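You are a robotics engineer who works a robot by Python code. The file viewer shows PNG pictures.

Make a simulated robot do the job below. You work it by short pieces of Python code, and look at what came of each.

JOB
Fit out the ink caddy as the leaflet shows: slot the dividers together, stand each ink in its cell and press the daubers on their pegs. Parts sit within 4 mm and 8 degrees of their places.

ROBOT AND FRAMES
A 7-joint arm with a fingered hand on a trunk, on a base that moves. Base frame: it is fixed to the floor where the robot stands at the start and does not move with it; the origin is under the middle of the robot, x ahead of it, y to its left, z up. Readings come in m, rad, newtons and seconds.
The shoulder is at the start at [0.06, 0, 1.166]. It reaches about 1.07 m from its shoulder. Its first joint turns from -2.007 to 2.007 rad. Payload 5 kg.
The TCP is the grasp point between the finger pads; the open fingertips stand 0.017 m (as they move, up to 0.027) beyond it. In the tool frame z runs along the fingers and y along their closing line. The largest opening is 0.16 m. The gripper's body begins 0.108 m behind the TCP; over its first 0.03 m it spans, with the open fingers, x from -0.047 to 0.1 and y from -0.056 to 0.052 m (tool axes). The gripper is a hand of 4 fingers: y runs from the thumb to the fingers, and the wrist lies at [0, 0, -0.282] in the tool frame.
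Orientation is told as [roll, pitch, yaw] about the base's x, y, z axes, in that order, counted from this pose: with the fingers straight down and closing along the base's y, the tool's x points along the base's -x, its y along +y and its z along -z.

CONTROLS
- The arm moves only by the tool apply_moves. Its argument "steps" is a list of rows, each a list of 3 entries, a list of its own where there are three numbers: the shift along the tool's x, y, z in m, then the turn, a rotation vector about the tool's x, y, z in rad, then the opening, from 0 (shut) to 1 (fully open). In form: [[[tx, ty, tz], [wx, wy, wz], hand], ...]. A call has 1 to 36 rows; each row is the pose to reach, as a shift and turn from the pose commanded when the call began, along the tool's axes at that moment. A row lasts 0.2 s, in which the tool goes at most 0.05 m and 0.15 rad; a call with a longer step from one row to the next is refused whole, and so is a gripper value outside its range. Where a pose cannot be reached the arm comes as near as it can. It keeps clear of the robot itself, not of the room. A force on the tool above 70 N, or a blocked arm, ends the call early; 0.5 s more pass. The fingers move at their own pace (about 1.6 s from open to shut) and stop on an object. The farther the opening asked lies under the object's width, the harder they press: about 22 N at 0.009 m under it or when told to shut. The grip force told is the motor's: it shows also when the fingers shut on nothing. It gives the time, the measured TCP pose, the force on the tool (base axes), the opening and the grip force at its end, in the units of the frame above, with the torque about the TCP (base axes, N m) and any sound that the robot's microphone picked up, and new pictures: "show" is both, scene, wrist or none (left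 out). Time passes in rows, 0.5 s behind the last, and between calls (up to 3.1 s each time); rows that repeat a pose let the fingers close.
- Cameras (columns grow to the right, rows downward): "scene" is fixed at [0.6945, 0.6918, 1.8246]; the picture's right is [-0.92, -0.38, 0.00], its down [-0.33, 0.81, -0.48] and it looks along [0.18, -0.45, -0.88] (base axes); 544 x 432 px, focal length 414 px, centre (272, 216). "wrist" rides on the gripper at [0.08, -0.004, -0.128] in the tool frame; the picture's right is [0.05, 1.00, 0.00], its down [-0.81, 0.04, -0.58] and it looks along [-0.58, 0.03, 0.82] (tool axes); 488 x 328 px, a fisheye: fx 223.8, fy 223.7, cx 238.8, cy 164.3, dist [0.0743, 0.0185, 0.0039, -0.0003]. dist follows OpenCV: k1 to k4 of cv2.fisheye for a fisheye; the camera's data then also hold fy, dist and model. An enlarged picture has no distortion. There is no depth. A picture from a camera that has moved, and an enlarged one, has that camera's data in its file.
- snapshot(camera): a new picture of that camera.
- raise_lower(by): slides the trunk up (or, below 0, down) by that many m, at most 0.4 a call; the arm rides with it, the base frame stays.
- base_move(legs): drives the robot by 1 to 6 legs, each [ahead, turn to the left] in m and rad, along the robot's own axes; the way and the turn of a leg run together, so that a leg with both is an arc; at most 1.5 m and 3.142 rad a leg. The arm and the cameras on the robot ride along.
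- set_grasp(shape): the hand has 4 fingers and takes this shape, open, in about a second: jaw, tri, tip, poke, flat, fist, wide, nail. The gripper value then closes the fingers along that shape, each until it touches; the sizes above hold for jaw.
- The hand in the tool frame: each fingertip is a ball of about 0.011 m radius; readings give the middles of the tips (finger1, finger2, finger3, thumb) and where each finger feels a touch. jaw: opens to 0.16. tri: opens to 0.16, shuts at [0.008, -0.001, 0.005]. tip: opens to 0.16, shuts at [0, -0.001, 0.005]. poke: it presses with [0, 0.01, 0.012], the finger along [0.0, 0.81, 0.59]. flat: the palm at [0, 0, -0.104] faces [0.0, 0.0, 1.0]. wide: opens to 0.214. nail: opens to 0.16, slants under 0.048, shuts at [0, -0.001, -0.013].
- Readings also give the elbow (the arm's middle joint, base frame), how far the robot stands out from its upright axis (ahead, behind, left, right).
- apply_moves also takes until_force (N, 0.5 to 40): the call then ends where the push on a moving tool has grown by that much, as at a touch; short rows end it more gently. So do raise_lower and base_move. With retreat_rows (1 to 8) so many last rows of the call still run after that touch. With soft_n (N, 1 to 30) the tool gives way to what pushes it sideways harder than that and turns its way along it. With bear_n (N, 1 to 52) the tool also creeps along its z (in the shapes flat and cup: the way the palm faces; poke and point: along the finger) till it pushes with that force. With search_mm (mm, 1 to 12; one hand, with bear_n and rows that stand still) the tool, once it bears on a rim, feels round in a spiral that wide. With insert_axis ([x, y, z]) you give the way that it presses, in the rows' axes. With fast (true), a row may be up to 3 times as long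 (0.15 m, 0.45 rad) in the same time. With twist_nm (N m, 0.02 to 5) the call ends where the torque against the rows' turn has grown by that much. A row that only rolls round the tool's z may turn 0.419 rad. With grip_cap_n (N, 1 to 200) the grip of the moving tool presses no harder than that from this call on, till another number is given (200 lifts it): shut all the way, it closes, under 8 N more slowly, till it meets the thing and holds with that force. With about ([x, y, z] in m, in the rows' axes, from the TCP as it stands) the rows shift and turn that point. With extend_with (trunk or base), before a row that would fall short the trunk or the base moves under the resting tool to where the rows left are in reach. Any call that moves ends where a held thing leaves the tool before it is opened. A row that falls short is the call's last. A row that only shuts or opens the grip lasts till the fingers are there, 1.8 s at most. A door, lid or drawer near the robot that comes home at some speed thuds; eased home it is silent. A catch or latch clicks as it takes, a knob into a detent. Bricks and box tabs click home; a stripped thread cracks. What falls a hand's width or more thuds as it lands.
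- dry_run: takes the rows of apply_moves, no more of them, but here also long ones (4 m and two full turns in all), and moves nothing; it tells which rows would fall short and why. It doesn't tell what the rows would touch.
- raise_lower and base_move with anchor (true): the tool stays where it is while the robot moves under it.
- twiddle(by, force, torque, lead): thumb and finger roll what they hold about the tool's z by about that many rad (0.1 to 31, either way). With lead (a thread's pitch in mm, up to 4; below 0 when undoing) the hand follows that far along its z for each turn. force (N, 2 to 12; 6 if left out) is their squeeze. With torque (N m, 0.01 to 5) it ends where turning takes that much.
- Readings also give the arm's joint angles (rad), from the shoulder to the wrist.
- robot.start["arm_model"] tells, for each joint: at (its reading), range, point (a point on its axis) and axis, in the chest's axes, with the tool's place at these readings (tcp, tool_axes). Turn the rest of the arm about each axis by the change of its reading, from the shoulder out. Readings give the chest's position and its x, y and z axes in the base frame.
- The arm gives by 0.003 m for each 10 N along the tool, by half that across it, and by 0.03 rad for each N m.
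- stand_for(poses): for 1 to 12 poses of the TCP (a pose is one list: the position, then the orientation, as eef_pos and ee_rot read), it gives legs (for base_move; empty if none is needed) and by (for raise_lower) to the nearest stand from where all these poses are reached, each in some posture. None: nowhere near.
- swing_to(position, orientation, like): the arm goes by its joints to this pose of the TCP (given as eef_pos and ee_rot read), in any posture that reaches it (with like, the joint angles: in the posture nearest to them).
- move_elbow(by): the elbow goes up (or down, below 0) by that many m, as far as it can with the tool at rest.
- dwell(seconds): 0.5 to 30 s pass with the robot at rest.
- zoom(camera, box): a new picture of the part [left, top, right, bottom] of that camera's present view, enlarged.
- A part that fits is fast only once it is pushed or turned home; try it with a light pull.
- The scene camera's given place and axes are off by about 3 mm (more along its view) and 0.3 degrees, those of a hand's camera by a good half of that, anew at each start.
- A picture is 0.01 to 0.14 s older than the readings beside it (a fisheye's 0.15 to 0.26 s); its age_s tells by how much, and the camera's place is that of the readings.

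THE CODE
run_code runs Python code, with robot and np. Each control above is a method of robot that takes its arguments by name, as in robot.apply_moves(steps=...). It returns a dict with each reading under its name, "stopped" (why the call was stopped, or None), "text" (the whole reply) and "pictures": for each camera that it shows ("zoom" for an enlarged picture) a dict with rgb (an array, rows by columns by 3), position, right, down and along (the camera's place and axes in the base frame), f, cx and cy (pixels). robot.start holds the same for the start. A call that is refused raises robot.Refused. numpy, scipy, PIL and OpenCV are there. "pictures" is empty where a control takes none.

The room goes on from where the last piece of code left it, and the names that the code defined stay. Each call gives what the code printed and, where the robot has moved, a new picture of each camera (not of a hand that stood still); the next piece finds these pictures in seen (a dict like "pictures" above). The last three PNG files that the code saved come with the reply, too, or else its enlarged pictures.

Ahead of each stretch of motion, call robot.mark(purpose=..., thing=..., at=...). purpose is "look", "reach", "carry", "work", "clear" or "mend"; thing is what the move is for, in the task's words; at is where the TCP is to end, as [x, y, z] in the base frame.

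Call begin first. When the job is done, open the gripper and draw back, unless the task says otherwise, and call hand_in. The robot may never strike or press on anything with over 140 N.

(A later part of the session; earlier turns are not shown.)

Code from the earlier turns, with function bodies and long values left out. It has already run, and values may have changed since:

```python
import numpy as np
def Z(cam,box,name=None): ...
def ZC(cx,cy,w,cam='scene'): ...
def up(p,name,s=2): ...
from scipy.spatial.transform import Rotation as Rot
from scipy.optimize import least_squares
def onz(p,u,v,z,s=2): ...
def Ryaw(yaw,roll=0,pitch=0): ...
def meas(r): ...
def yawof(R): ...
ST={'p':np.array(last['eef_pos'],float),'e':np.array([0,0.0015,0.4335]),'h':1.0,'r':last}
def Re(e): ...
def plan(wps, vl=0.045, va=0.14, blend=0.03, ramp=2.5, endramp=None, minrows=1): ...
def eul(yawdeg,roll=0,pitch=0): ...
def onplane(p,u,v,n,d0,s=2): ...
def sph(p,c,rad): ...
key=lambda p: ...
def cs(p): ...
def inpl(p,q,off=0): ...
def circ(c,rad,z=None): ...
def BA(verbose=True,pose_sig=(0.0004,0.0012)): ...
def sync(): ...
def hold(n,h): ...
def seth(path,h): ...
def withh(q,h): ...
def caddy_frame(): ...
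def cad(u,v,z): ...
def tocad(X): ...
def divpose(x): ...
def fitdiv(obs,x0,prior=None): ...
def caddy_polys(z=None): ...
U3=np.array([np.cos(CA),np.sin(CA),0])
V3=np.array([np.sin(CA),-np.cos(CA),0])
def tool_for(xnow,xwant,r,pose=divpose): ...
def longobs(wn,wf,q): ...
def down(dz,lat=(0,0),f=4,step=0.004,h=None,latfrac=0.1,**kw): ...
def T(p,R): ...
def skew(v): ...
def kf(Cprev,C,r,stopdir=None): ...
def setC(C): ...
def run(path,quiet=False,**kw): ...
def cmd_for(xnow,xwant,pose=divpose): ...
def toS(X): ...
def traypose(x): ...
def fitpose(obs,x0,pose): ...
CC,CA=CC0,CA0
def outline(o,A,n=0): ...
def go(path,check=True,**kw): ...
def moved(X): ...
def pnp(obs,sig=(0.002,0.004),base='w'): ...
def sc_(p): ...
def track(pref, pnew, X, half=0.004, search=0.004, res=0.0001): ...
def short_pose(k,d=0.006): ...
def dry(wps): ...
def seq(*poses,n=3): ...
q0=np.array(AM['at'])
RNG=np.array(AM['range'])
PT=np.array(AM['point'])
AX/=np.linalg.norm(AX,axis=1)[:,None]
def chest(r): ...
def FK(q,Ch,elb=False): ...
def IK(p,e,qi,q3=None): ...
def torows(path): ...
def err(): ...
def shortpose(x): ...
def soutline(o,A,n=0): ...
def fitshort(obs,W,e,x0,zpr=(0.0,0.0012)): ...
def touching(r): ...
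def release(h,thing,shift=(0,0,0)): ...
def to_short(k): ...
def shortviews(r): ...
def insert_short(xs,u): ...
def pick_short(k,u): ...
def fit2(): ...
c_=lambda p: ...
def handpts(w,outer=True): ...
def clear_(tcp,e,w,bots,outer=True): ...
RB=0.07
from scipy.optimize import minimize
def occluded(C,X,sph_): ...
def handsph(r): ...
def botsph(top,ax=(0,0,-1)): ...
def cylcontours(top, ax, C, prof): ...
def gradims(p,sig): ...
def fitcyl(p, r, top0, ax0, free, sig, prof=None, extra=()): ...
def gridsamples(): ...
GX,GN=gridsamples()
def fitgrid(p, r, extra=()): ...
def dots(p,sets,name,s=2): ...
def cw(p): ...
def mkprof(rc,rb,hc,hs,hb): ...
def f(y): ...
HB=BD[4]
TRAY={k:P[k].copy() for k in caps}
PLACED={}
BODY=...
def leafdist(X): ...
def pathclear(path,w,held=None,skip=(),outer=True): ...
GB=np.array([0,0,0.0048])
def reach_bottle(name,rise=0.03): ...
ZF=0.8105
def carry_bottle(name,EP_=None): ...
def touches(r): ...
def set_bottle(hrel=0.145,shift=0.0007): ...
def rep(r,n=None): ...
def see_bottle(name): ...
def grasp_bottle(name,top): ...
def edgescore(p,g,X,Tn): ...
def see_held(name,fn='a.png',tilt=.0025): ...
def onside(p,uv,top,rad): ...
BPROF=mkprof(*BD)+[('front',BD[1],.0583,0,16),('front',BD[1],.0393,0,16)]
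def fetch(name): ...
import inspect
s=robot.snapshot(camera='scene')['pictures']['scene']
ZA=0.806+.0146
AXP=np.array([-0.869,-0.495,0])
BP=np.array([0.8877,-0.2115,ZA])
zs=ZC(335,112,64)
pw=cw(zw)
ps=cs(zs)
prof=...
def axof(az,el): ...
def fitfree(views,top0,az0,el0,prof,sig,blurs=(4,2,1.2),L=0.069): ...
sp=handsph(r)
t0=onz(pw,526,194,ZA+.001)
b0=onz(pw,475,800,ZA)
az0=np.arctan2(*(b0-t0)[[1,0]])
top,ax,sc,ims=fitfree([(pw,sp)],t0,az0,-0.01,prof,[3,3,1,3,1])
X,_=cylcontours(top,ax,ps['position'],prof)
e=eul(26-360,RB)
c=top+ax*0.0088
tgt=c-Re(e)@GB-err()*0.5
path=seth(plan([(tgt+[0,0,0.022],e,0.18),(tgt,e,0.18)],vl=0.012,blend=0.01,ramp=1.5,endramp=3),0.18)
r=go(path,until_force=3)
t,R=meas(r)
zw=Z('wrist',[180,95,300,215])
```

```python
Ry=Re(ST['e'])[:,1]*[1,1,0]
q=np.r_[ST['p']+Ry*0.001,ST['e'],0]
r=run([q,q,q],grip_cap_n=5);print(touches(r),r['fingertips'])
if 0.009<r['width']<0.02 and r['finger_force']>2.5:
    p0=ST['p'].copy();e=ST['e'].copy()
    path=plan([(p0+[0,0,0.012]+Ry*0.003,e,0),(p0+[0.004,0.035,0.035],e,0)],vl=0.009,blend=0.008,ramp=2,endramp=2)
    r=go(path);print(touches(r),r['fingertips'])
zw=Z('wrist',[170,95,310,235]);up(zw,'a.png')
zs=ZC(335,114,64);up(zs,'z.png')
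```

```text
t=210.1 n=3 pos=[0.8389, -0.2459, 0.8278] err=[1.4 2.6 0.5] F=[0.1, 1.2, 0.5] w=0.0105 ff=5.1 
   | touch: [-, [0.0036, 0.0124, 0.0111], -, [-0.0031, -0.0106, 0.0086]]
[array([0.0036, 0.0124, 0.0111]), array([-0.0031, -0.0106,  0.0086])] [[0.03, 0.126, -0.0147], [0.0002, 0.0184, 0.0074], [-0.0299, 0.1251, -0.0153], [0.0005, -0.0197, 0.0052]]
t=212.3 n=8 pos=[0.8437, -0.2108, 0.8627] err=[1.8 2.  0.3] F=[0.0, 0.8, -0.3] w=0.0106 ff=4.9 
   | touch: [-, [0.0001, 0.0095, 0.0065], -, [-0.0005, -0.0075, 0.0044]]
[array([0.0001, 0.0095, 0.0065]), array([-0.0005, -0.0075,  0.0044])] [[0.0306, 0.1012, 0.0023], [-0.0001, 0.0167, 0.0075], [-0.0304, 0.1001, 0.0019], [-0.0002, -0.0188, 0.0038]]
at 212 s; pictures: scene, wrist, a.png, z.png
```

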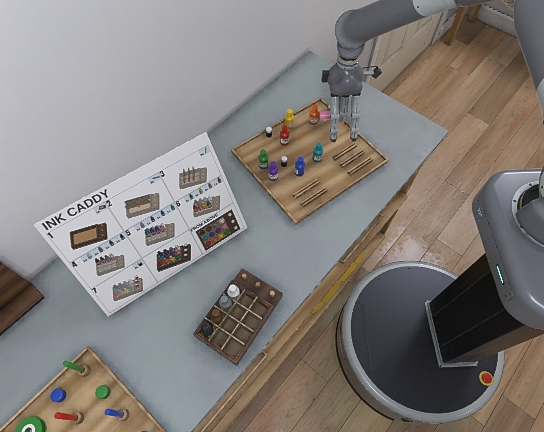

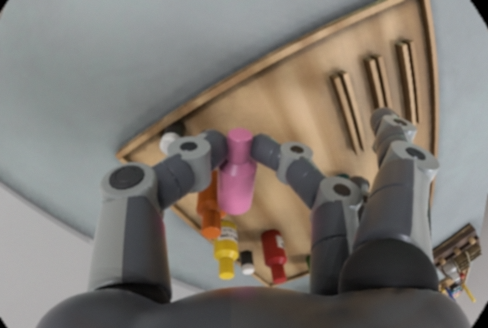

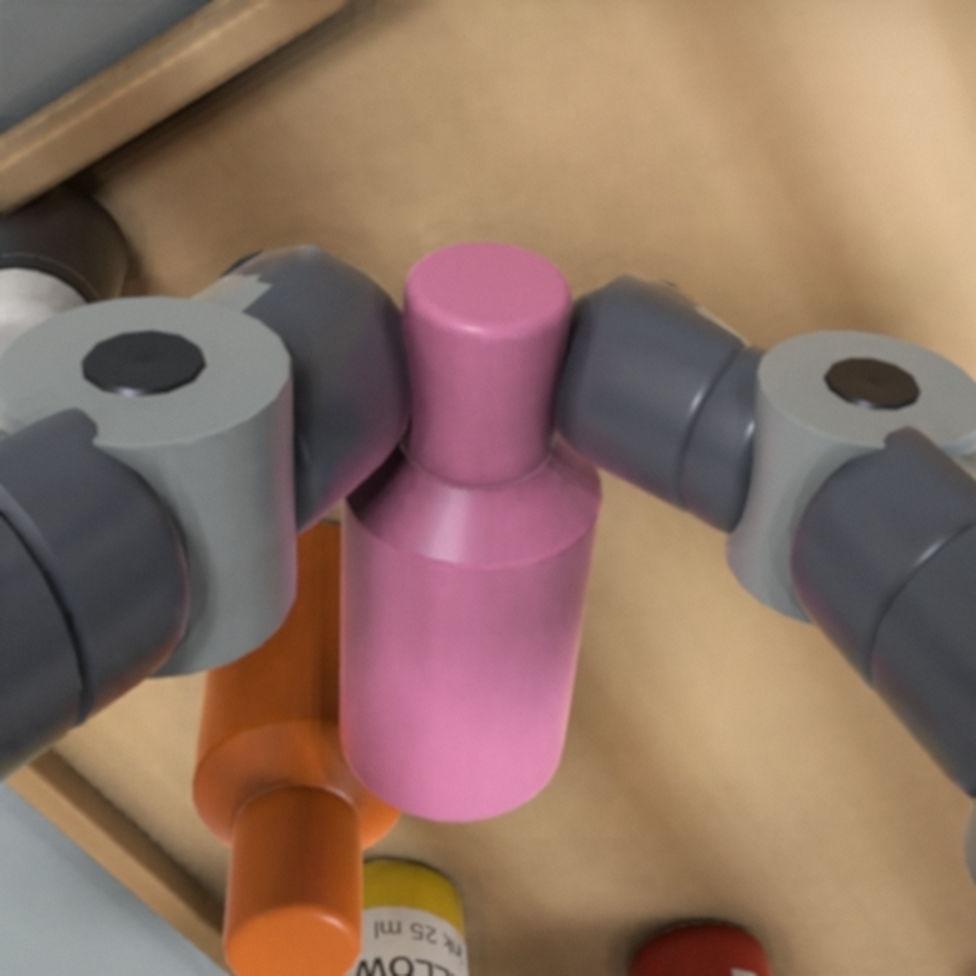

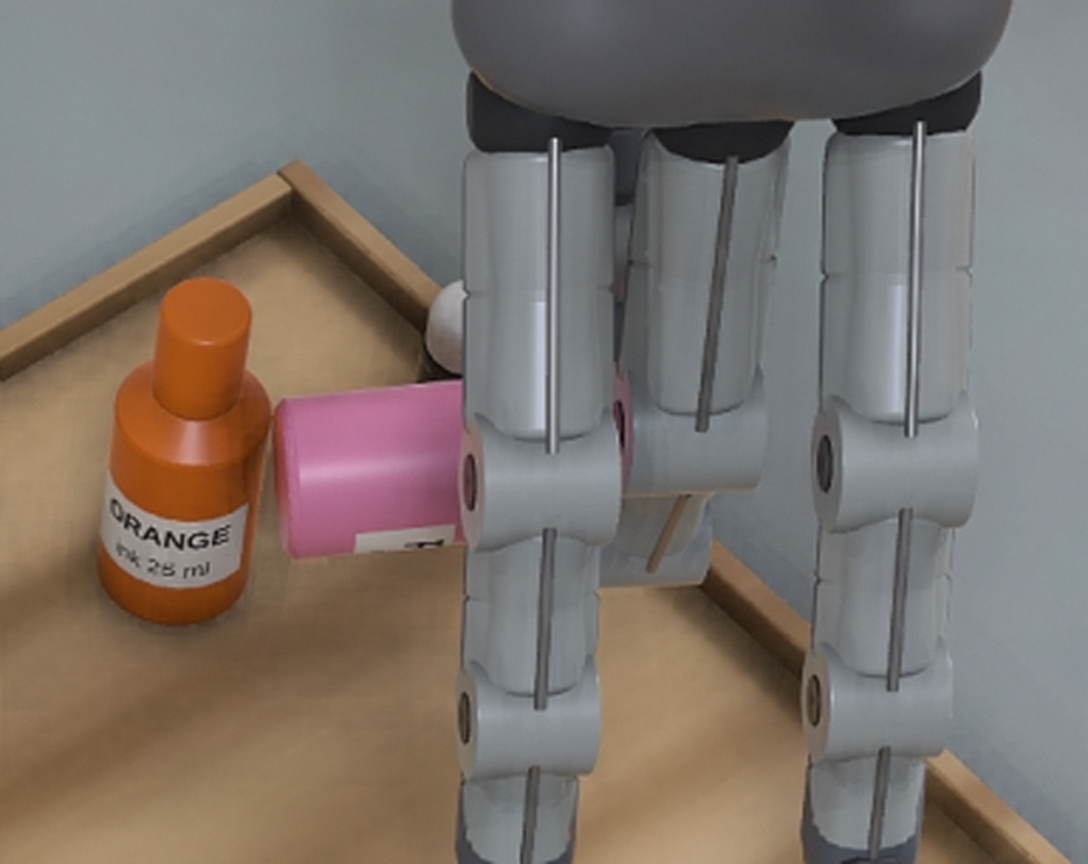

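```python
r=ST['r'];pw=cw(zw);sp=handsph(r);t,R=meas(r)
top,ax,sc,ims=fitfree([(pw,sp)],t+R@(GB+[0.009,0,0]),np.radians(26),-0.01,prof,[2,2,2,3,3])
print(top,ax,sc);HTOP=R.T@(top-t);HAX=R.T@ax;print('in hand',np.round(HTOP*1e3,1),np.round(HAX,3))
dots(pw,[(ims[0],(0,255,0))],'a.png')
print(np.round(RNG,2));print(r['joint angles'],r['chest position'],r['chest axes'],r['elbow'])
Ch=T(np.array(r['chest position']),np.array(r['chest axes']).T)
qn=np.array(r['joint angles']);print(FK(qn,Ch)[:3,3],t)
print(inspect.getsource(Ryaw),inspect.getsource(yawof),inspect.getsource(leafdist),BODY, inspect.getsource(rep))
eF=np.array([0,np.pi/2,np.radians(CA-270)]);pF=cad(-.054,0,0.8705)-Re(eF)@GB
print(Re(eF),pF)
sols=[]
rs=np.random.default_rng(0)
for i in range(150):
    qi=rs.uniform(np.array(RNG)[:,0],np.array(RNG)[:,1]);qi[:4]=qn[:4]+rs.normal(0,.5,4)
    q=IK(pF,eF,qi);M,el=FK(q,Ch,True)
    if np.linalg.norm(M[:3,3]-pF)<1e-3 and (q>np.array(RNG)[:,0]).all() and (q<np.array(RNG)[:,1]).all(): sols.append((np.linalg.norm(q-qn),q,el))
sols.sort(key=lambda s:s[0])
for s_ in sols[::max(1,len(sols)//15)]: print(round(s_[0],2),np.round(s_[1],2),np.round(s_[2],2))
```

```text
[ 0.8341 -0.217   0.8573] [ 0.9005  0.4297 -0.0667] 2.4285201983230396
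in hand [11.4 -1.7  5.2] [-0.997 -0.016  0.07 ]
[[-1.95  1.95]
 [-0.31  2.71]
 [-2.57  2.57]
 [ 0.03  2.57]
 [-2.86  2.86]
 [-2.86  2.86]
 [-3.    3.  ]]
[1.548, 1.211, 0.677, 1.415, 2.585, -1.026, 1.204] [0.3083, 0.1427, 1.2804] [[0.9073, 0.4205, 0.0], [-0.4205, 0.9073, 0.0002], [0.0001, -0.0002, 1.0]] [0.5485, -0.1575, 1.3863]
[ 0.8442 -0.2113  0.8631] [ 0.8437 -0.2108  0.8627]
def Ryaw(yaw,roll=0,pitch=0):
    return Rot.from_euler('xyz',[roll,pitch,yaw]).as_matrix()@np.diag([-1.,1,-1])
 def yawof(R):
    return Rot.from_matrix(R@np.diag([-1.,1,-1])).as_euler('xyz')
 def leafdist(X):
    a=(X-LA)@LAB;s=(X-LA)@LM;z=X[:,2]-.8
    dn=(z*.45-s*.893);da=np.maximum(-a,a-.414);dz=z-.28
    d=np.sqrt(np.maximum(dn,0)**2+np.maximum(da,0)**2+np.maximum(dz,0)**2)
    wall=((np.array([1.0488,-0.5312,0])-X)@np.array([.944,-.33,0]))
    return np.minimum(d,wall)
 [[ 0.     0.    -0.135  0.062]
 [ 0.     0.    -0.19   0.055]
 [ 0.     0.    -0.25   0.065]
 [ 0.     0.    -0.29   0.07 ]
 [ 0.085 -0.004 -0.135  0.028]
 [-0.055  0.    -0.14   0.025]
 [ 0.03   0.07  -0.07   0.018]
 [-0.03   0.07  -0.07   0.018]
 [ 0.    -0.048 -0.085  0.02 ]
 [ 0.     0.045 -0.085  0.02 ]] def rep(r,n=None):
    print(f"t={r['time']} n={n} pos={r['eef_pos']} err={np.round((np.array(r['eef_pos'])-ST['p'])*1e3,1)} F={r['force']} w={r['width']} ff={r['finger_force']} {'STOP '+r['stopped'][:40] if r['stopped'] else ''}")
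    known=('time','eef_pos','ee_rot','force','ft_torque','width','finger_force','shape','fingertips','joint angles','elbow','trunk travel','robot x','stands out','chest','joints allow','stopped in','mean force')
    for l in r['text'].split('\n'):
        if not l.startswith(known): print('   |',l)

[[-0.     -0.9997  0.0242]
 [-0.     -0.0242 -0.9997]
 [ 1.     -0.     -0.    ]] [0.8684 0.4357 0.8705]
at 212 s; pictures: a.png
```

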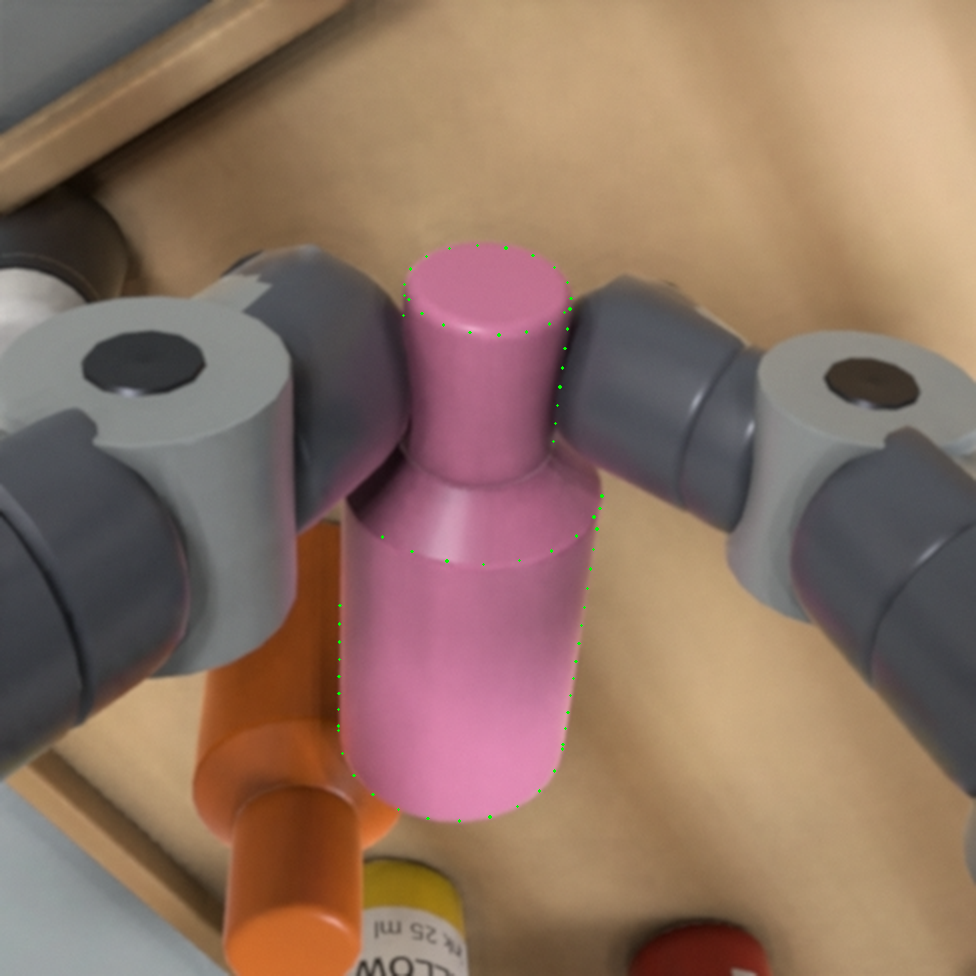

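```python
eF=np.array([0,np.radians(86),CA-1.5*np.pi]);pF=cad(-.054,0,ZF+HB)-Re(eF)@HTOP
print(Re(eF),pF,Re(eF)@HAX)
sols=[]
RN=np.array(RNG)
for i in range(200):
    qi=rs.uniform(RN[:,0],RN[:,1]);qi[:4]=qn[:4]+rs.normal(0,.6,4)
    q=IK(pF,eF,qi);q=(q+np.pi)%(2*np.pi)-np.pi;M,el=FK(q,Ch,True)
    if np.linalg.norm(M[:3,3]-pF)<1e-3: sols.append((np.linalg.norm(q-qn),q,el,(q>RN[:,0]).all() and (q<RN[:,1]).all()))
sols.sort(key=lambda s:s[0]);print(len(sols))
for s_ in sols[::max(1,len(sols)//30)]: print(round(s_[0],2),np.round(s_[1],2),np.round(s_[2],2),s_[3])
print('table edge',[np.round(tocad(onz(cs(s),u,v,0.80)),3) for u,v in [(385,862),(560,665),(700,503),(893,265)]], onz(cs(s),893,265,.8),onz(cs(s),700,503,.8))
```

```text
[[ 0.0686 -0.1811  0.9811]
 [-0.0126 -0.9835 -0.1807]
 [ 0.9976  0.     -0.0698]] [0.8623 0.4304 0.8684] [ 0.0028  0.0153 -0.9999]
198
2.66 [-0.22  1.5   0.27  1.79  1.68 -2.26  2.32] [0.67 0.41 1.27] True
2.69 [-0.36  1.47  0.14  1.79  1.7  -2.07  2.3 ] [0.63 0.45 1.28] True
2.77 [ 0.15  1.67  0.58  1.79  1.64 -2.78  2.39] [0.72 0.3  1.21] True
2.96 [ 0.69  2.19  0.98  1.79  0.56 -2.65  1.49] [0.66 0.12 1.04] True
3.53 [ 1.05  2.62  1.1   1.79 -0.36 -2.02  0.71] [0.53 0.09 0.94] True
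3.53 [ 1.05  2.62  1.1   1.79 -0.36 -2.02  0.71] [0.53 0.09 0.94] True
3.63 [1.92 2.98 0.61 1.79 1.34 1.48 2.6 ] [0.39 0.14 0.89] False
3.66 [2.19 3.   0.38 1.79 1.33 1.42 2.61] [0.37 0.15 0.89] False
3.72 [1.3  2.81 1.04 1.79 1.39 1.76 2.55] [0.46 0.11 0.91] False
3.85 [1.05 2.62 1.1  1.79 1.43 2.02 2.51] [0.53 0.09 0.94] True
3.85 [1.05 2.62 1.1  1.79 1.43 2.02 2.51] [0.53 0.09 0.94] True
4.0 [ 1.64  2.93  0.83  1.79 -0.86 -1.56  0.36] [0.41 0.13 0.9 ] False
4.04 [ 1.74  2.95  0.76  1.79 -0.9  -1.53  0.34] [0.4  0.13 0.9 ] False
4.1 [0.8  2.33 1.04 1.79 1.48 2.43 2.45] [0.62 0.1  1.  ] True
4.22 [-0.74  3.06  0.24 -1.39  1.94 -1.31  0.46] [0.35 0.16 0.89] False
4.45 [0.56 2.05 0.91 1.79 1.5  2.89 2.38] [0.7  0.16 1.08] False
4.57 [-1.36  3.02  0.95 -1.39  1.83 -1.22  0.43] [0.33 0.18 0.89] False
4.66 [0.48 1.95 0.84 1.79 1.42 3.14 2.27] [0.71 0.18 1.11] False
4.68 [0.31 1.79 0.71 1.79 1.73 3.14 2.53] [0.73 0.24 1.17] False
4.68 [0.3  1.79 0.71 1.79 1.74 3.14 2.54] [0.73 0.24 1.17] False
4.68 [0.3  1.79 0.71 1.79 1.74 3.14 2.54] [0.73 0.24 1.17] False
5.04 [ 1.05 -2.62  2.04  1.79  1.    0.72  2.91] [0.24 0.3  0.94] False
5.04 [ 1.05 -2.62  2.04  1.79  1.    0.73  2.91] [0.24 0.3  0.94] False
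5.53 [-0.06  1.56  0.4   1.79  2.88  2.47 -2.71] [0.7  0.37 1.25] False
5.82 [ 2.4  -1.69 -0.25 -1.39 -1.31 -1.48  1.99] [0.5  0.53 1.27] False
6.09 [ 1.05 -2.62  2.04  1.79 -1.76 -0.73  0.14] [0.24 0.3  0.94] False
6.09 [ 1.05 -2.62  2.04  1.79 -1.77 -0.72  0.14] [0.24 0.3  0.94] False
6.25 [-1.29  1.75 -0.67  1.79 -1.57  0.87 -1.61] [0.33 0.54 1.18] True
6.52 [ 2.69 -1.67  0.07 -1.39  0.48  1.84 -2.26] [0.61 0.47 1.28] False
6.64 [ 2.76 -1.68  0.14 -1.39  0.37  1.92 -2.33] [0.63 0.45 1.28] False
7.03 [-0.6   1.47 -0.07  1.79 -2.51  1.78 -1.99] [0.57 0.5  1.28] True
7.87 [-3.   -1.92  0.73 -1.39 -2.02 -2.43  1.89] [0.73 0.25 1.18] False
8.23 [-2.58 -2.47  1.27 -1.39 -1.49  2.12  2.76] [0.61 0.1  0.99] False
table edge [array([ 0.243, -0.058,  0.8  ]), array([-0.041, -0.105,  0.8  ]), array([-0.326, -0.149,  0.8  ]), array([-0.862, -0.215,  0.8  ])] [ 0.511  -0.3245  0.8   ] [0.6729 0.19   0.8   ]
at 212 s; pictures: none, as the robot has not moved
```

```python
print(np.round(PT,3),np.round(AX,2),q0)
def levelpose(head,topw,pitch=86):
    e=np.array([0,np.radians(pitch),np.radians(head-180)]);return topw-Re(e)@HTOP,e
for nm,topw in (('cell',cad(-.054,0,ZF+HB)),('tray',np.array([0.84,-0.15,0.875]))):
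  for head in (-10,10,35,55,80,100):
    p_,e_=levelpose(head,topw);out=[]
    for i in range(30):
        qi=qn+rs.normal(0,.7,7);q=IK(p_,e_,qi);q=(q+np.pi)%(2*np.pi)-np.pi;M,el=FK(q,Ch,True)
        if np.linalg.norm(M[:3,3]-p_)<1e-3 and (q>RN[:,0]).all() and (q<RN[:,1]).all() and q[5]<0: out.append((np.linalg.norm(q-qn),q,el))
    out.sort(key=lambda s:s[0])
    print(nm,head,len(out),*( (round(out[0][0],2),np.round(out[0][1],2),np.round(out[0][2],2)) if out else ()), 'wrist',np.round(p_-Re(e_)[:,2]*.282,2))
```

```text
[[ 0.06   0.    -0.1  ]
 [ 0.06   0.     0.   ]
 [ 0.085 -0.023  0.111]
 [ 0.17  -0.102  0.359]
 [ 0.261 -0.19   0.322]
 [ 0.421 -0.346  0.175]
 [ 0.421 -0.346  0.105]] [[ 0.   -0.   -1.  ]
 [ 0.68  0.74  0.  ]
 [ 0.21 -0.2   0.96]
 [ 0.69  0.72 -0.01]
 [ 0.6  -0.58 -0.55]
 [ 0.77  0.4  -0.5 ]
 [ 0.    0.   -1.  ]] [ 0.7421  0.295  -0.0251  1.8603 -0.306   1.1565 -2.6576]
cell -10 11 2.67 [-0.11  1.53  0.35  1.8   1.66 -2.39  2.34] [0.69 0.38 1.26] wrist [0.59 0.48 0.89]
cell 10 10 2.78 [ 0.34  1.65  0.47  1.96  0.91 -2.51  2.06] [0.74 0.22 1.21] wrist [0.59 0.38 0.89]
cell 35 14 3.08 [ 0.53  1.56  0.3   2.    0.03 -2.02  1.75] [0.75 0.14 1.25] wrist [0.63 0.26 0.89]
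cell 55 19 2.38 [ 1.93  2.45  0.94  1.89  2.41 -0.23  2.95] [ 0.41 -0.06  0.97] wrist [0.71 0.19 0.89]
cell 80 14 3.85 [ 0.28  1.5  -0.21  1.59 -0.55 -2.07  2.39] [0.75 0.22 1.27] wrist [0.82 0.15 0.89]
cell 100 15 4.34 [ 0.51  1.56  0.06  1.23 -1.26 -1.86  2.51] [0.75 0.14 1.24] wrist [0.92 0.15 0.89]
tray -10 5 3.14 [ 1.06  1.52 -0.25  1.9   0.4  -2.37  2.55] [ 0.67 -0.07  1.26] wrist [ 0.56 -0.1   0.88]
tray 10 4 3.46 [ 1.28  1.5  -0.23  1.69 -0.29 -2.14  2.39] [ 0.61 -0.13  1.27] wrist [ 0.56 -0.2   0.88]
tray 35 5 4.06 [ 1.52  1.55 -0.03  1.29 -1.08 -1.91  2.48] [ 0.54 -0.17  1.25] wrist [ 0.61 -0.32  0.88]
tray 55 7 4.55 [ 1.55  1.73  0.13  0.79 -1.38 -2.13  2.89] [ 0.53 -0.17  1.18] wrist [ 0.68 -0.39  0.88]
tray 80 0 wrist [ 0.79 -0.43  0.88]
tray 100 0 wrist [ 0.89 -0.43  0.88]
at 212 s; pictures: none, as the robot has not moved
```

```python
HEAD=32
pF,eF=levelpose(HEAD,cad(-.054,0,ZF+HB))
def track(path,q):
    out=[]
    for x in path:
        Rt=Re(x[3:6]);qp=q.copy()
        def res(q):
            M=FK(q,Ch);return np.r_[(M[:3,3]-x[:3])*100,Rot.from_matrix(M[:3,:3]@Rt.T).as_rotvec()*30,(q-qp)*0.3]
        q=least_squares(res,q).x;out.append(q)
    return np.array(out)
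def heldclear(path):
    m=9;mz=9
    for x in path:
        R=Re(x[3:6]);X=x[:3]+(HTOP+np.outer(np.linspace(0.01,HB-.008,8),HAX))@R.T
        for b in list(TRAY.values())+list(PLACED.values()):
            rho=np.hypot(*(X[:,:2]-b[:2]).T)
            for rr,tp in((.0083,b[2]),(.0145,b[2]-.023)): m=min(m,(np.hypot(np.maximum(rho-rr,0),np.maximum(X[:,2]-tp,0))-.0146).min())
    return m
p0,e0=ST['p'].copy(),ST['e'].copy();a_=Re(e0)@HAX*[1,1,0]
hov=pF+[0,0,0.035+0.008]
fwd=Re(eF)[:,2]*[1,1,0]
wps=[(p0-a_*0.02+[0,0,0.02],e0,0),(np.r_[0.82,-0.17,0.97],e0+(eF-e0)*[0,0,0.1],0),(np.r_[0.85,0.05,1.0],e0+(eF-e0)*[.5,.35,.55],0),(np.r_[0.845,0.33,0.98],e0+(eF-e0)*[1,.95,.97],0),(hov-fwd*0.01+[0,0,0.03],eF,0),(hov,eF,0)]
path=plan(wps,vl=0.035,va=0.135,blend=[0.012,0.05,0.12,0.06,0.015],ramp=4,endramp=5)
print(len(path),pathclear(path,.006),heldclear(path))
Q=track(path,qn);np.set_printoptions(linewidth=200,suppress=True)
for x,q in list(zip(path,Q))[::2]: print(np.round(x[:3],3),np.round(np.degrees(x[3:6])),np.round(q,2))
print(np.abs(np.diff(Q,axis=0)).max(0))
print(robot.dry_run(steps=torows(path[:36]))['text'])
```

```text
35 [94.7 25.2] 0.0062169999415507115
[ 0.838 -0.214  0.867] [   4.   -0. -334.] [ 1.56  1.2   0.68  1.43  2.59 -1.03  1.2 ]
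[ 0.823 -0.211  0.9  ] [   4.   -0. -330.] [ 1.61  1.13  0.71  1.51  2.6  -1.05  1.16]
[ 0.822 -0.175  0.952] [   4.    1. -317.] [ 1.63  1.02  0.8   1.62  2.6  -1.12  1.05]
[ 0.825 -0.137  0.973] [   4.    5. -303.] [ 1.58  0.96  0.83  1.71  2.54 -1.17  0.99]
[ 0.83 -0.1   0.98] [   3.   10. -288.] [ 1.5   0.92  0.85  1.8   2.43 -1.18  0.96]
[ 0.835 -0.062  0.985] [   3.   15. -274.] [ 1.42  0.88  0.87  1.9   2.29 -1.18  0.94]
[ 0.839 -0.025  0.989] [   3.   20. -260.] [ 1.35  0.85  0.88  2.01  2.13 -1.16  0.96]
[0.843 0.014 0.992] [   2.   26. -247.] [ 1.28  0.81  0.9   2.14  1.93 -1.16  1.01]
[0.846 0.055 0.994] [   2.   32. -233.] [ 1.21  0.8   0.9   2.26  1.71 -1.19  1.12]
[0.848 0.097 0.994] [   2.   39. -220.] [ 1.13  0.82  0.89  2.38  1.47 -1.28  1.25]
[0.848 0.14  0.993] [   1.   47. -207.] [ 1.05  0.88  0.85  2.48  1.24 -1.45  1.4 ]
[0.848 0.184 0.99 ] [   1.   55. -194.] [ 0.98  0.98  0.77  2.55  1.01 -1.67  1.53]
[0.847 0.229 0.987] [   1.   63. -182.] [ 0.93  1.1   0.66  2.57  0.76 -1.87  1.59]
[0.846 0.274 0.984] [   0.   71. -169.] [ 0.87  1.19  0.52  2.54  0.46 -1.98  1.62]
[0.847 0.328 0.976] [   0.   80. -157.] [ 0.78  1.27  0.4   2.43  0.18 -2.03  1.65]
[0.852 0.391 0.954] [   0.   85. -150.] [ 0.67  1.38  0.39  2.28  0.1  -2.04  1.66]
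[0.86  0.423 0.928] [   0.   86. -148.] [ 0.61  1.46  0.4   2.17  0.09 -2.03  1.66]
[0.864 0.426 0.911] [   0.   86. -148.] [ 0.59  1.5   0.39  2.12  0.08 -2.02  1.66]
[0.0568 0.0602 0.0721 0.0772 0.1533 0.1167 0.0749]
every row is in reach
fingertips at the last pose, as now bent (base frame): [[0.924, 0.343, 0.938], [0.882, 0.416, 0.907], [0.92, 0.341, 0.878], [0.861, 0.445, 0.907]]
at 212 s; pictures: scene, wrist
```

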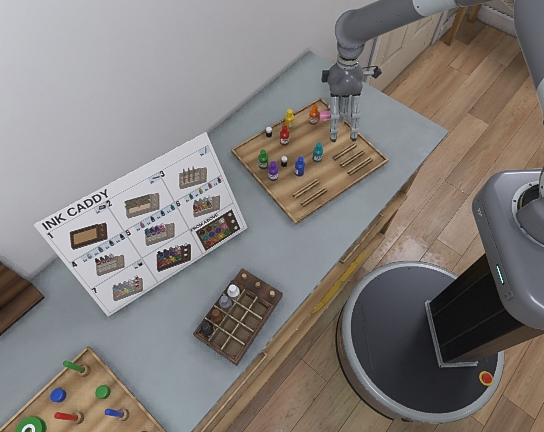

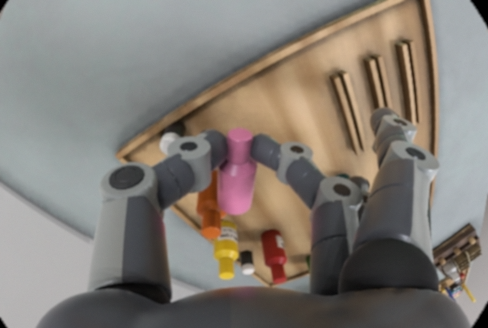

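```python
wps=[(p0-a_*0.02+[0,0,0.018],e0,0),(np.r_[0.825,-0.17,0.955],e0+(eF-e0)*[0,0,0.1],0),(np.r_[0.885,0.07,0.975],e0+(eF-e0)*[.5,.28,.58],0),(np.r_[0.875,0.32,0.965],e0+(eF-e0)*[1,.85,.95],0),(hov-fwd*0.012+[0,0,0.03],eF,0),(hov,eF,0)]
path=plan(wps,vl=0.035,va=0.135,blend=[0.012,0.05,0.12,0.06,0.015],ramp=4,endramp=5)
Q=track(path,qn)
print(len(path),pathclear(path,.006),heldclear(path[2:]),Q[:,3].max(),np.round(Q[-1],2))
assert len(path)<=36 and pathclear(path,.006)[0]>25 and heldclear(path[2:])>0.012
robot.mark(purpose='mend',thing='pink ink',at=pF.tolist())
r=go(path,grip_cap_n=8);print(r['joint angles'],r['ee_rot'],r['fingertips'],touches(r))
zw=Z('wrist',[140,50,340,250]);up(zw,'a.png')
zs=ZC(245,305,110);up(zs,'z.png')
```

```text
34 [94.2 25.2] 0.008121038372936781 2.478254799117686 [ 0.79  1.59  0.51  2.12 -0.15 -1.83  1.4 ]
Traceback (most recent call last):
  File "code106", line 5, in <module>
    assert len(path)<=36 and pathclear(path,.006)[0]>25 and heldclear(path[2:])>0.012
           ^^^^^^^^^^^^^^^^^^^^^^^^^^^^^^^^^^^^^^^^^^^^^^^^^^^^^^^^^^^^^^^^^^^^^^^^^^
AssertionError
at 212 s; pictures: none, as the robot has not moved
```

```python
print([round(heldclear([x])*1e3) for x in path])
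print([np.round(x[:3],3).tolist() for x in path[:5]])
```

```text
[6, 20, 31, 55, 72, 63, 58, 56, 57, 61, 60, 60, 64, 69, 75, 83, 93, 105, 112, 124, 137, 153, 170, 183, 162, 141, 117, 90, 59, 35, 25, 19, 11, 8]
[[0.838, -0.215, 0.867], [0.828, -0.218, 0.878], [0.824, -0.209, 0.899], [0.825, -0.19, 0.925], [0.827, -0.169, 0.943]]
at 212 s; pictures: none, as the robot has not moved
```

```python
robot.mark(purpose='mend',thing='pink ink',at=pF.tolist())
r=go(path,grip_cap_n=8);print(r['joint angles'],r['ee_rot'],r['fingertips'],touches(r))
zw=Z('wrist',[140,50,340,250]);up(zw,'a.png')
zs=ZC(245,305,110);up(zs,'z.png')
```

```text
t=219.5 n=34 pos=[0.8685, 0.4264, 0.9065] err=[ 4.2  0.1 -4.9] F=[0.2, -0.7, -0.4] w=0.0109 ff=7.8 
   | touch: [-, [0.0, 0.0089, 0.0065], -, [-0.0001, -0.008, 0.006]]
[0.771, 1.571, 0.511, 2.128, -0.113, -1.848, 1.415] [0.052, 1.5, -2.537] [[0.03, 0.0951, 0.0044], [-0.0002, 0.0152, 0.0077], [-0.0304, 0.095, 0.0054], [-0.0004, -0.0177, 0.0044]] [array([0.    , 0.0089, 0.0065]), array([-0.0001, -0.008 ,  0.006 ])]
at 220 s; pictures: scene, wrist, a.png, z.png
```

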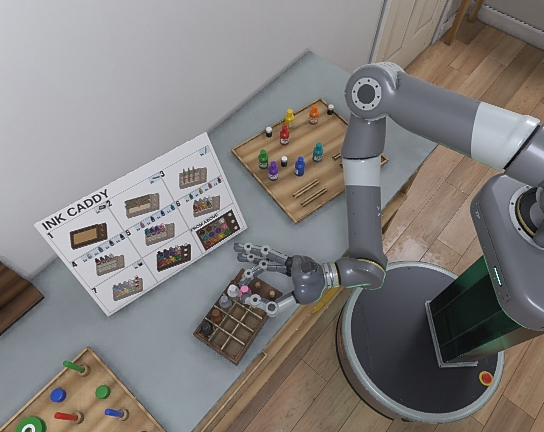

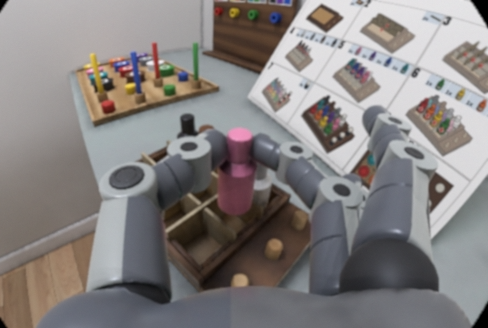

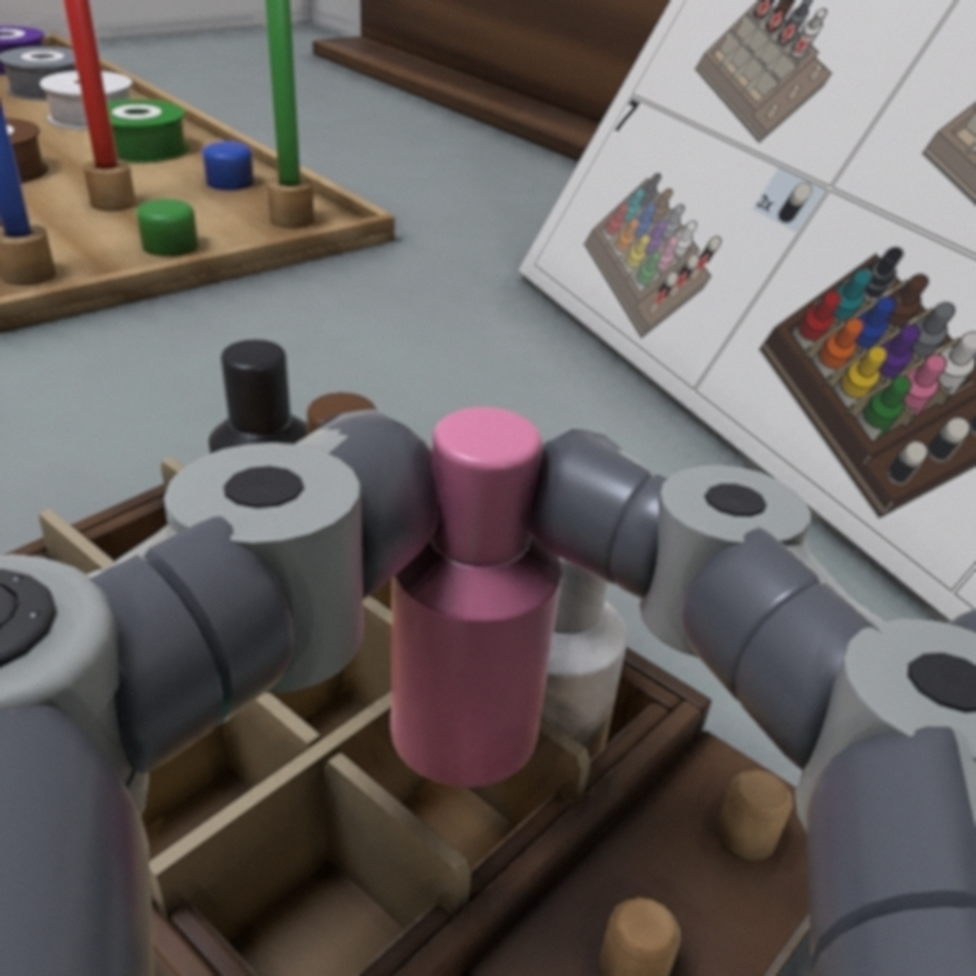

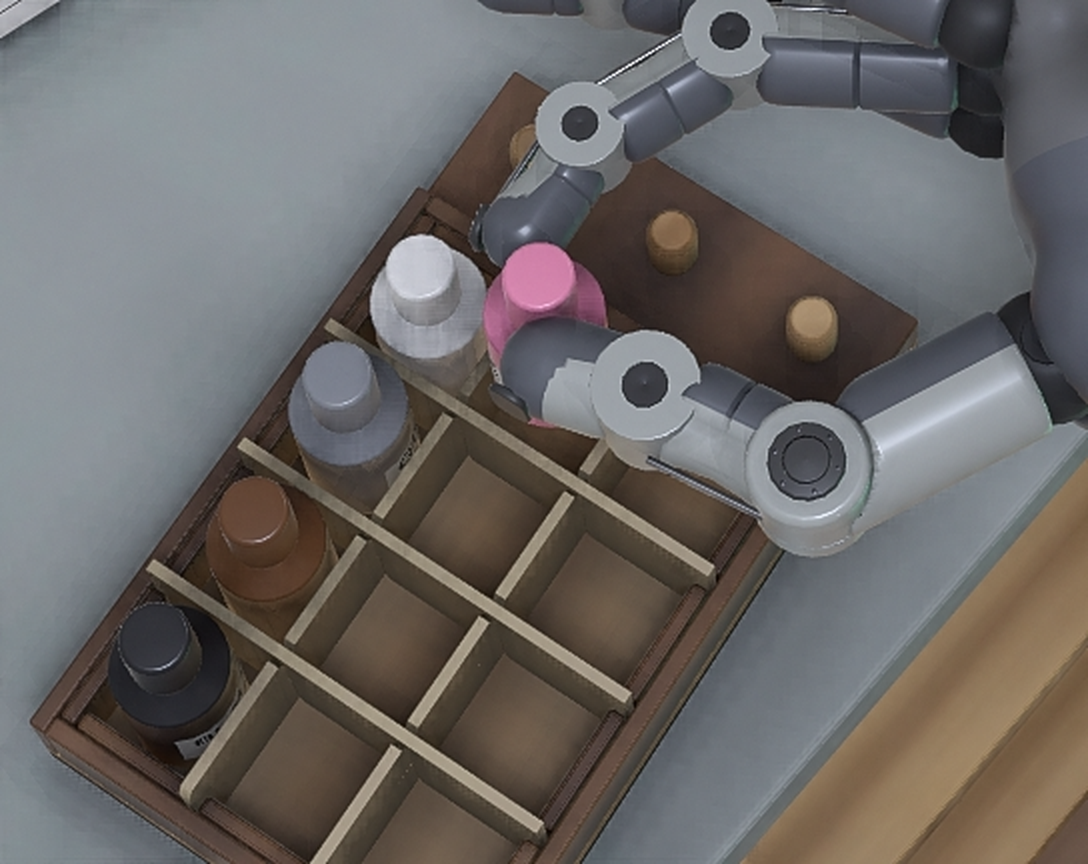

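```python
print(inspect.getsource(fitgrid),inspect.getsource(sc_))
r=ST['r'];t,R=meas(r);sp=handsph(r)
zw2=Z('wrist',[170,115,310,255]);pw=cw(zw2)
tp0=t+R@HTOP;ax0=R@HAX
top,ax,sc,X=fitcyl(pw,r,tp0,ax0,[0,1,2,3,4],[.002,.002,.002,.003,.003])
print('in hand',np.round(R.T@(top-t)*1e3,1),np.round(R.T@ax,3),sc)
print('top',np.round(tocad(top),4),'bot',np.round(tocad(top+ax*HB),4))
zg=Z('wrist',[150,150,330,310]);pg=cw(zg)
d,sg,XG=fitgrid(pg,r,extra=[botsph(v) for v in PLACED.values()]+[botsph(top,ax)]);print('grid',d,sg)
dots(pw,[(X,(0,255,0))],'a.png');dots(pg,[(XG,(255,0,0))],'b.png')
zs=ZC(243,296,60);ps=sc_(zs)
X2,_=cylcontours(top,ax,ps['position'],BPROF)
dots(ps,[(X2,(0,255,0)),(GX,(255,0,0))],'c.png')
```

```text
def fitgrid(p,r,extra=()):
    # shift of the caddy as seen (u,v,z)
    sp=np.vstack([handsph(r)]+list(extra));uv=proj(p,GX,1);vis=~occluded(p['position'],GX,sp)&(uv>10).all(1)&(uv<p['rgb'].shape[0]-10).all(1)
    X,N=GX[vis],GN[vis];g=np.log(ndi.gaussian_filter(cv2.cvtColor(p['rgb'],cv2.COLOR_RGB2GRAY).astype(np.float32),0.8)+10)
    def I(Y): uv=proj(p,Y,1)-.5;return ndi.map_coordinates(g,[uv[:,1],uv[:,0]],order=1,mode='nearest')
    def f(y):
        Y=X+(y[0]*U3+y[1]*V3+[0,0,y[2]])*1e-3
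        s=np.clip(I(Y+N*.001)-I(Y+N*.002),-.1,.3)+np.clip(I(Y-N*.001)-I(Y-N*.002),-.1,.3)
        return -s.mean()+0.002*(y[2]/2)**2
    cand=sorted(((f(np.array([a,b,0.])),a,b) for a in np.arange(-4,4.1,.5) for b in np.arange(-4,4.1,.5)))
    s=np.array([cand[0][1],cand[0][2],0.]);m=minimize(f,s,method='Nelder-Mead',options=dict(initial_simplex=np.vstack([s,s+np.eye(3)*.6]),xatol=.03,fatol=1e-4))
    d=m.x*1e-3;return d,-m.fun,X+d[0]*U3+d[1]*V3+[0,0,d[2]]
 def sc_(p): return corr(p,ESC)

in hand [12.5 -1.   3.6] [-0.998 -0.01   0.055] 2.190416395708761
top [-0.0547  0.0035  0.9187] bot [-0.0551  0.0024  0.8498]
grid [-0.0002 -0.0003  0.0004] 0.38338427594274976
at 220 s; pictures: a.png, b.png, c.png
```

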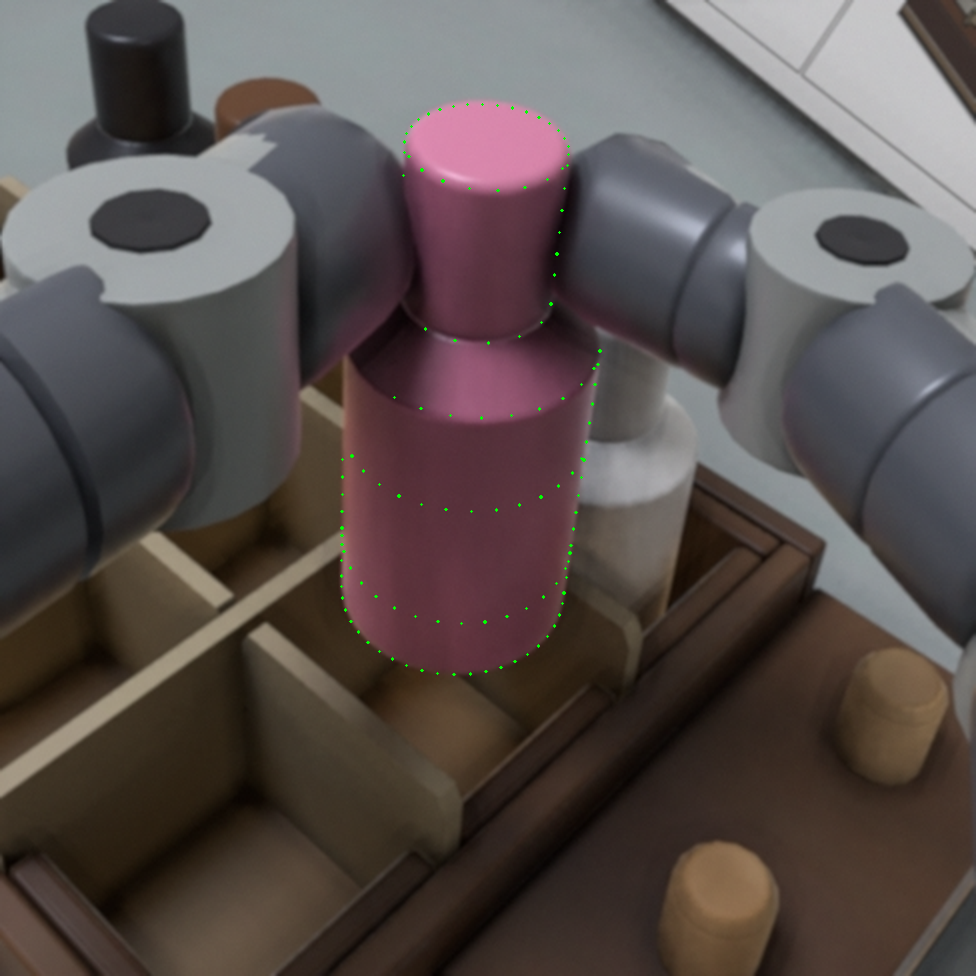

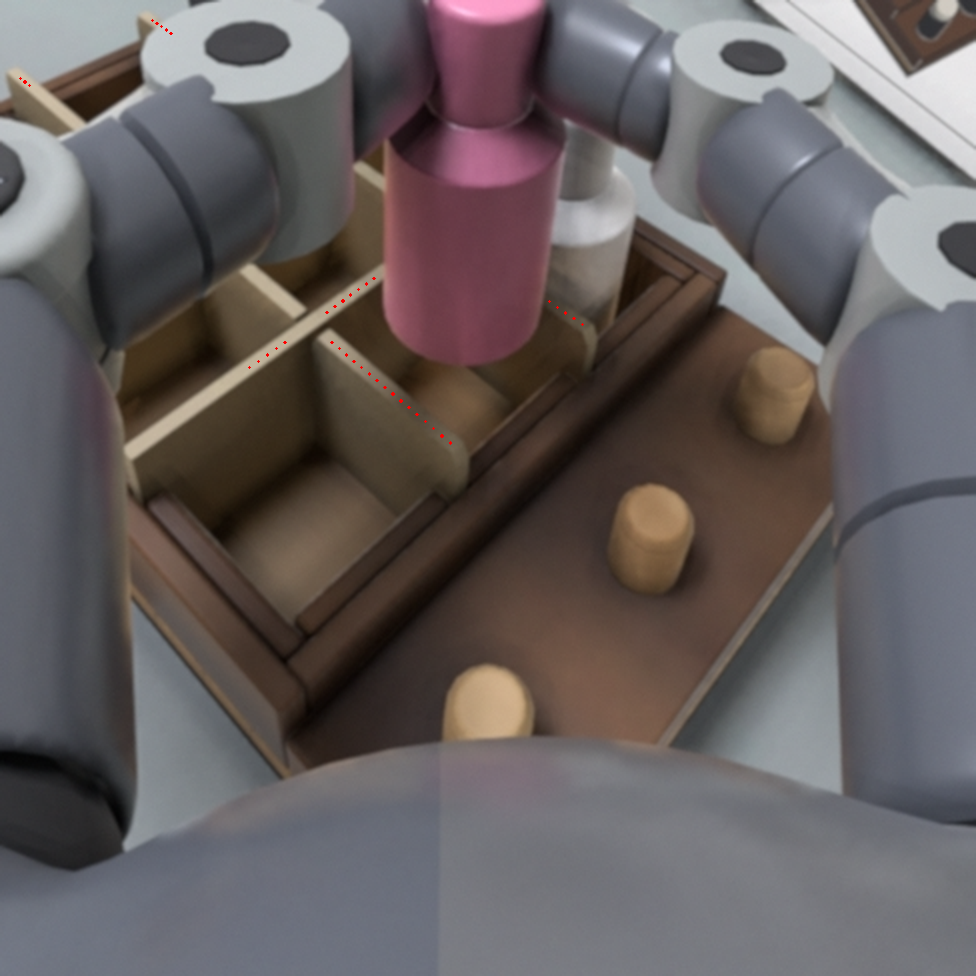

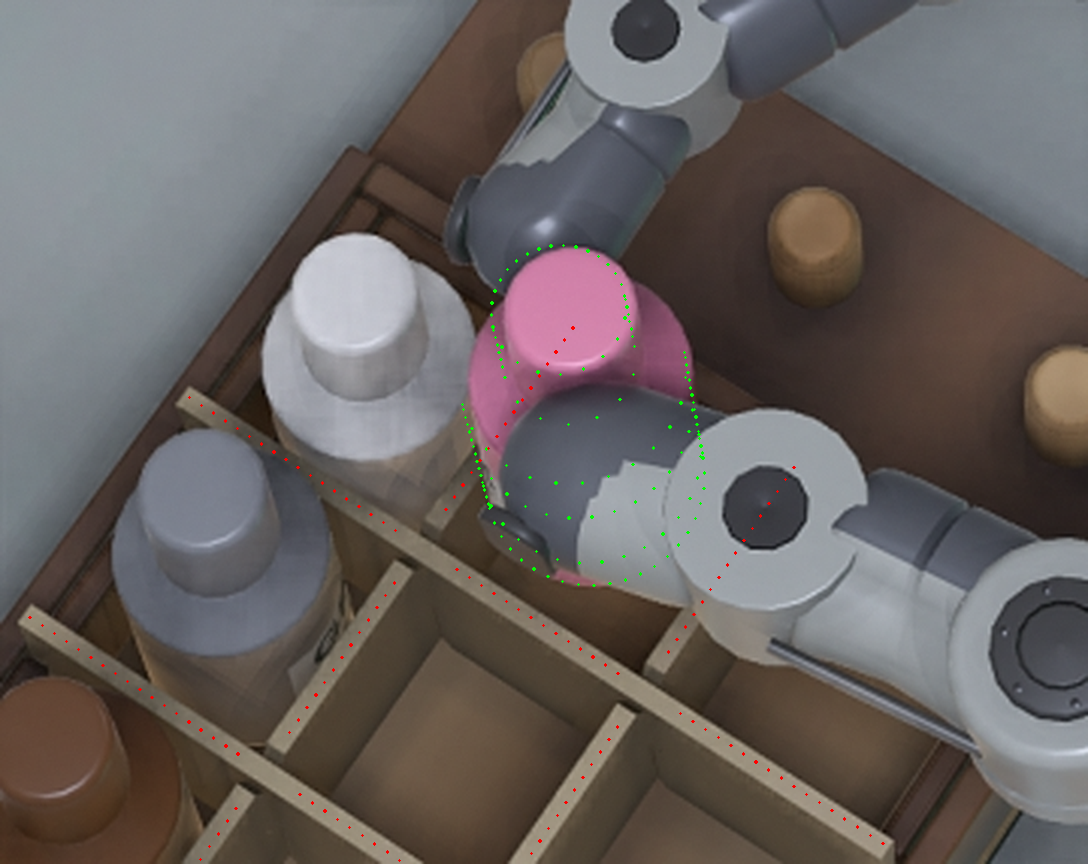

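```python
p0=ST['p'].copy();e=ST['e'].copy();L=0.0012*U3-0.0022*V3;z0=ST['r']['eef_pos'][2];dz=0.8498-ZF
print(err())
first=np.r_[p0+L,e,0];n=9
path=[first]+[np.r_[first[:3]-[0,0,(dz+0.005)*(i+1)/n],e,0] for i in range(n)]
r=go(path,until_force=3);print('went',z0-r['eef_pos'][2],'of',dz,r['ee_rot'],touches(r))
zw=Z('wrist',[150,115,330,295]);up(zw,'a.png');zs=ZC(243,296,60);up(zs,'c.png')
```

```text
[ 0.0011 -0.     -0.0015]
t=222.2 n=10 pos=[0.8642, 0.4298, 0.8672] err=[-1.2  1.8  0. ] F=[-0.4, -0.3, 2.5] w=0.011 ff=7.8 STOP stopped in row 10: the force on the tool
   | touch: [-, [0.0003, 0.0096, 0.0063], -, [0.0002, -0.0074, 0.005]]
went 0.0393 of 0.0393 [0.061, 1.5, -2.528] [array([0.0003, 0.0096, 0.0063]), array([ 0.0002, -0.0074,  0.005 ])]
at 222 s; pictures: scene, wrist, a.png, c.png
```

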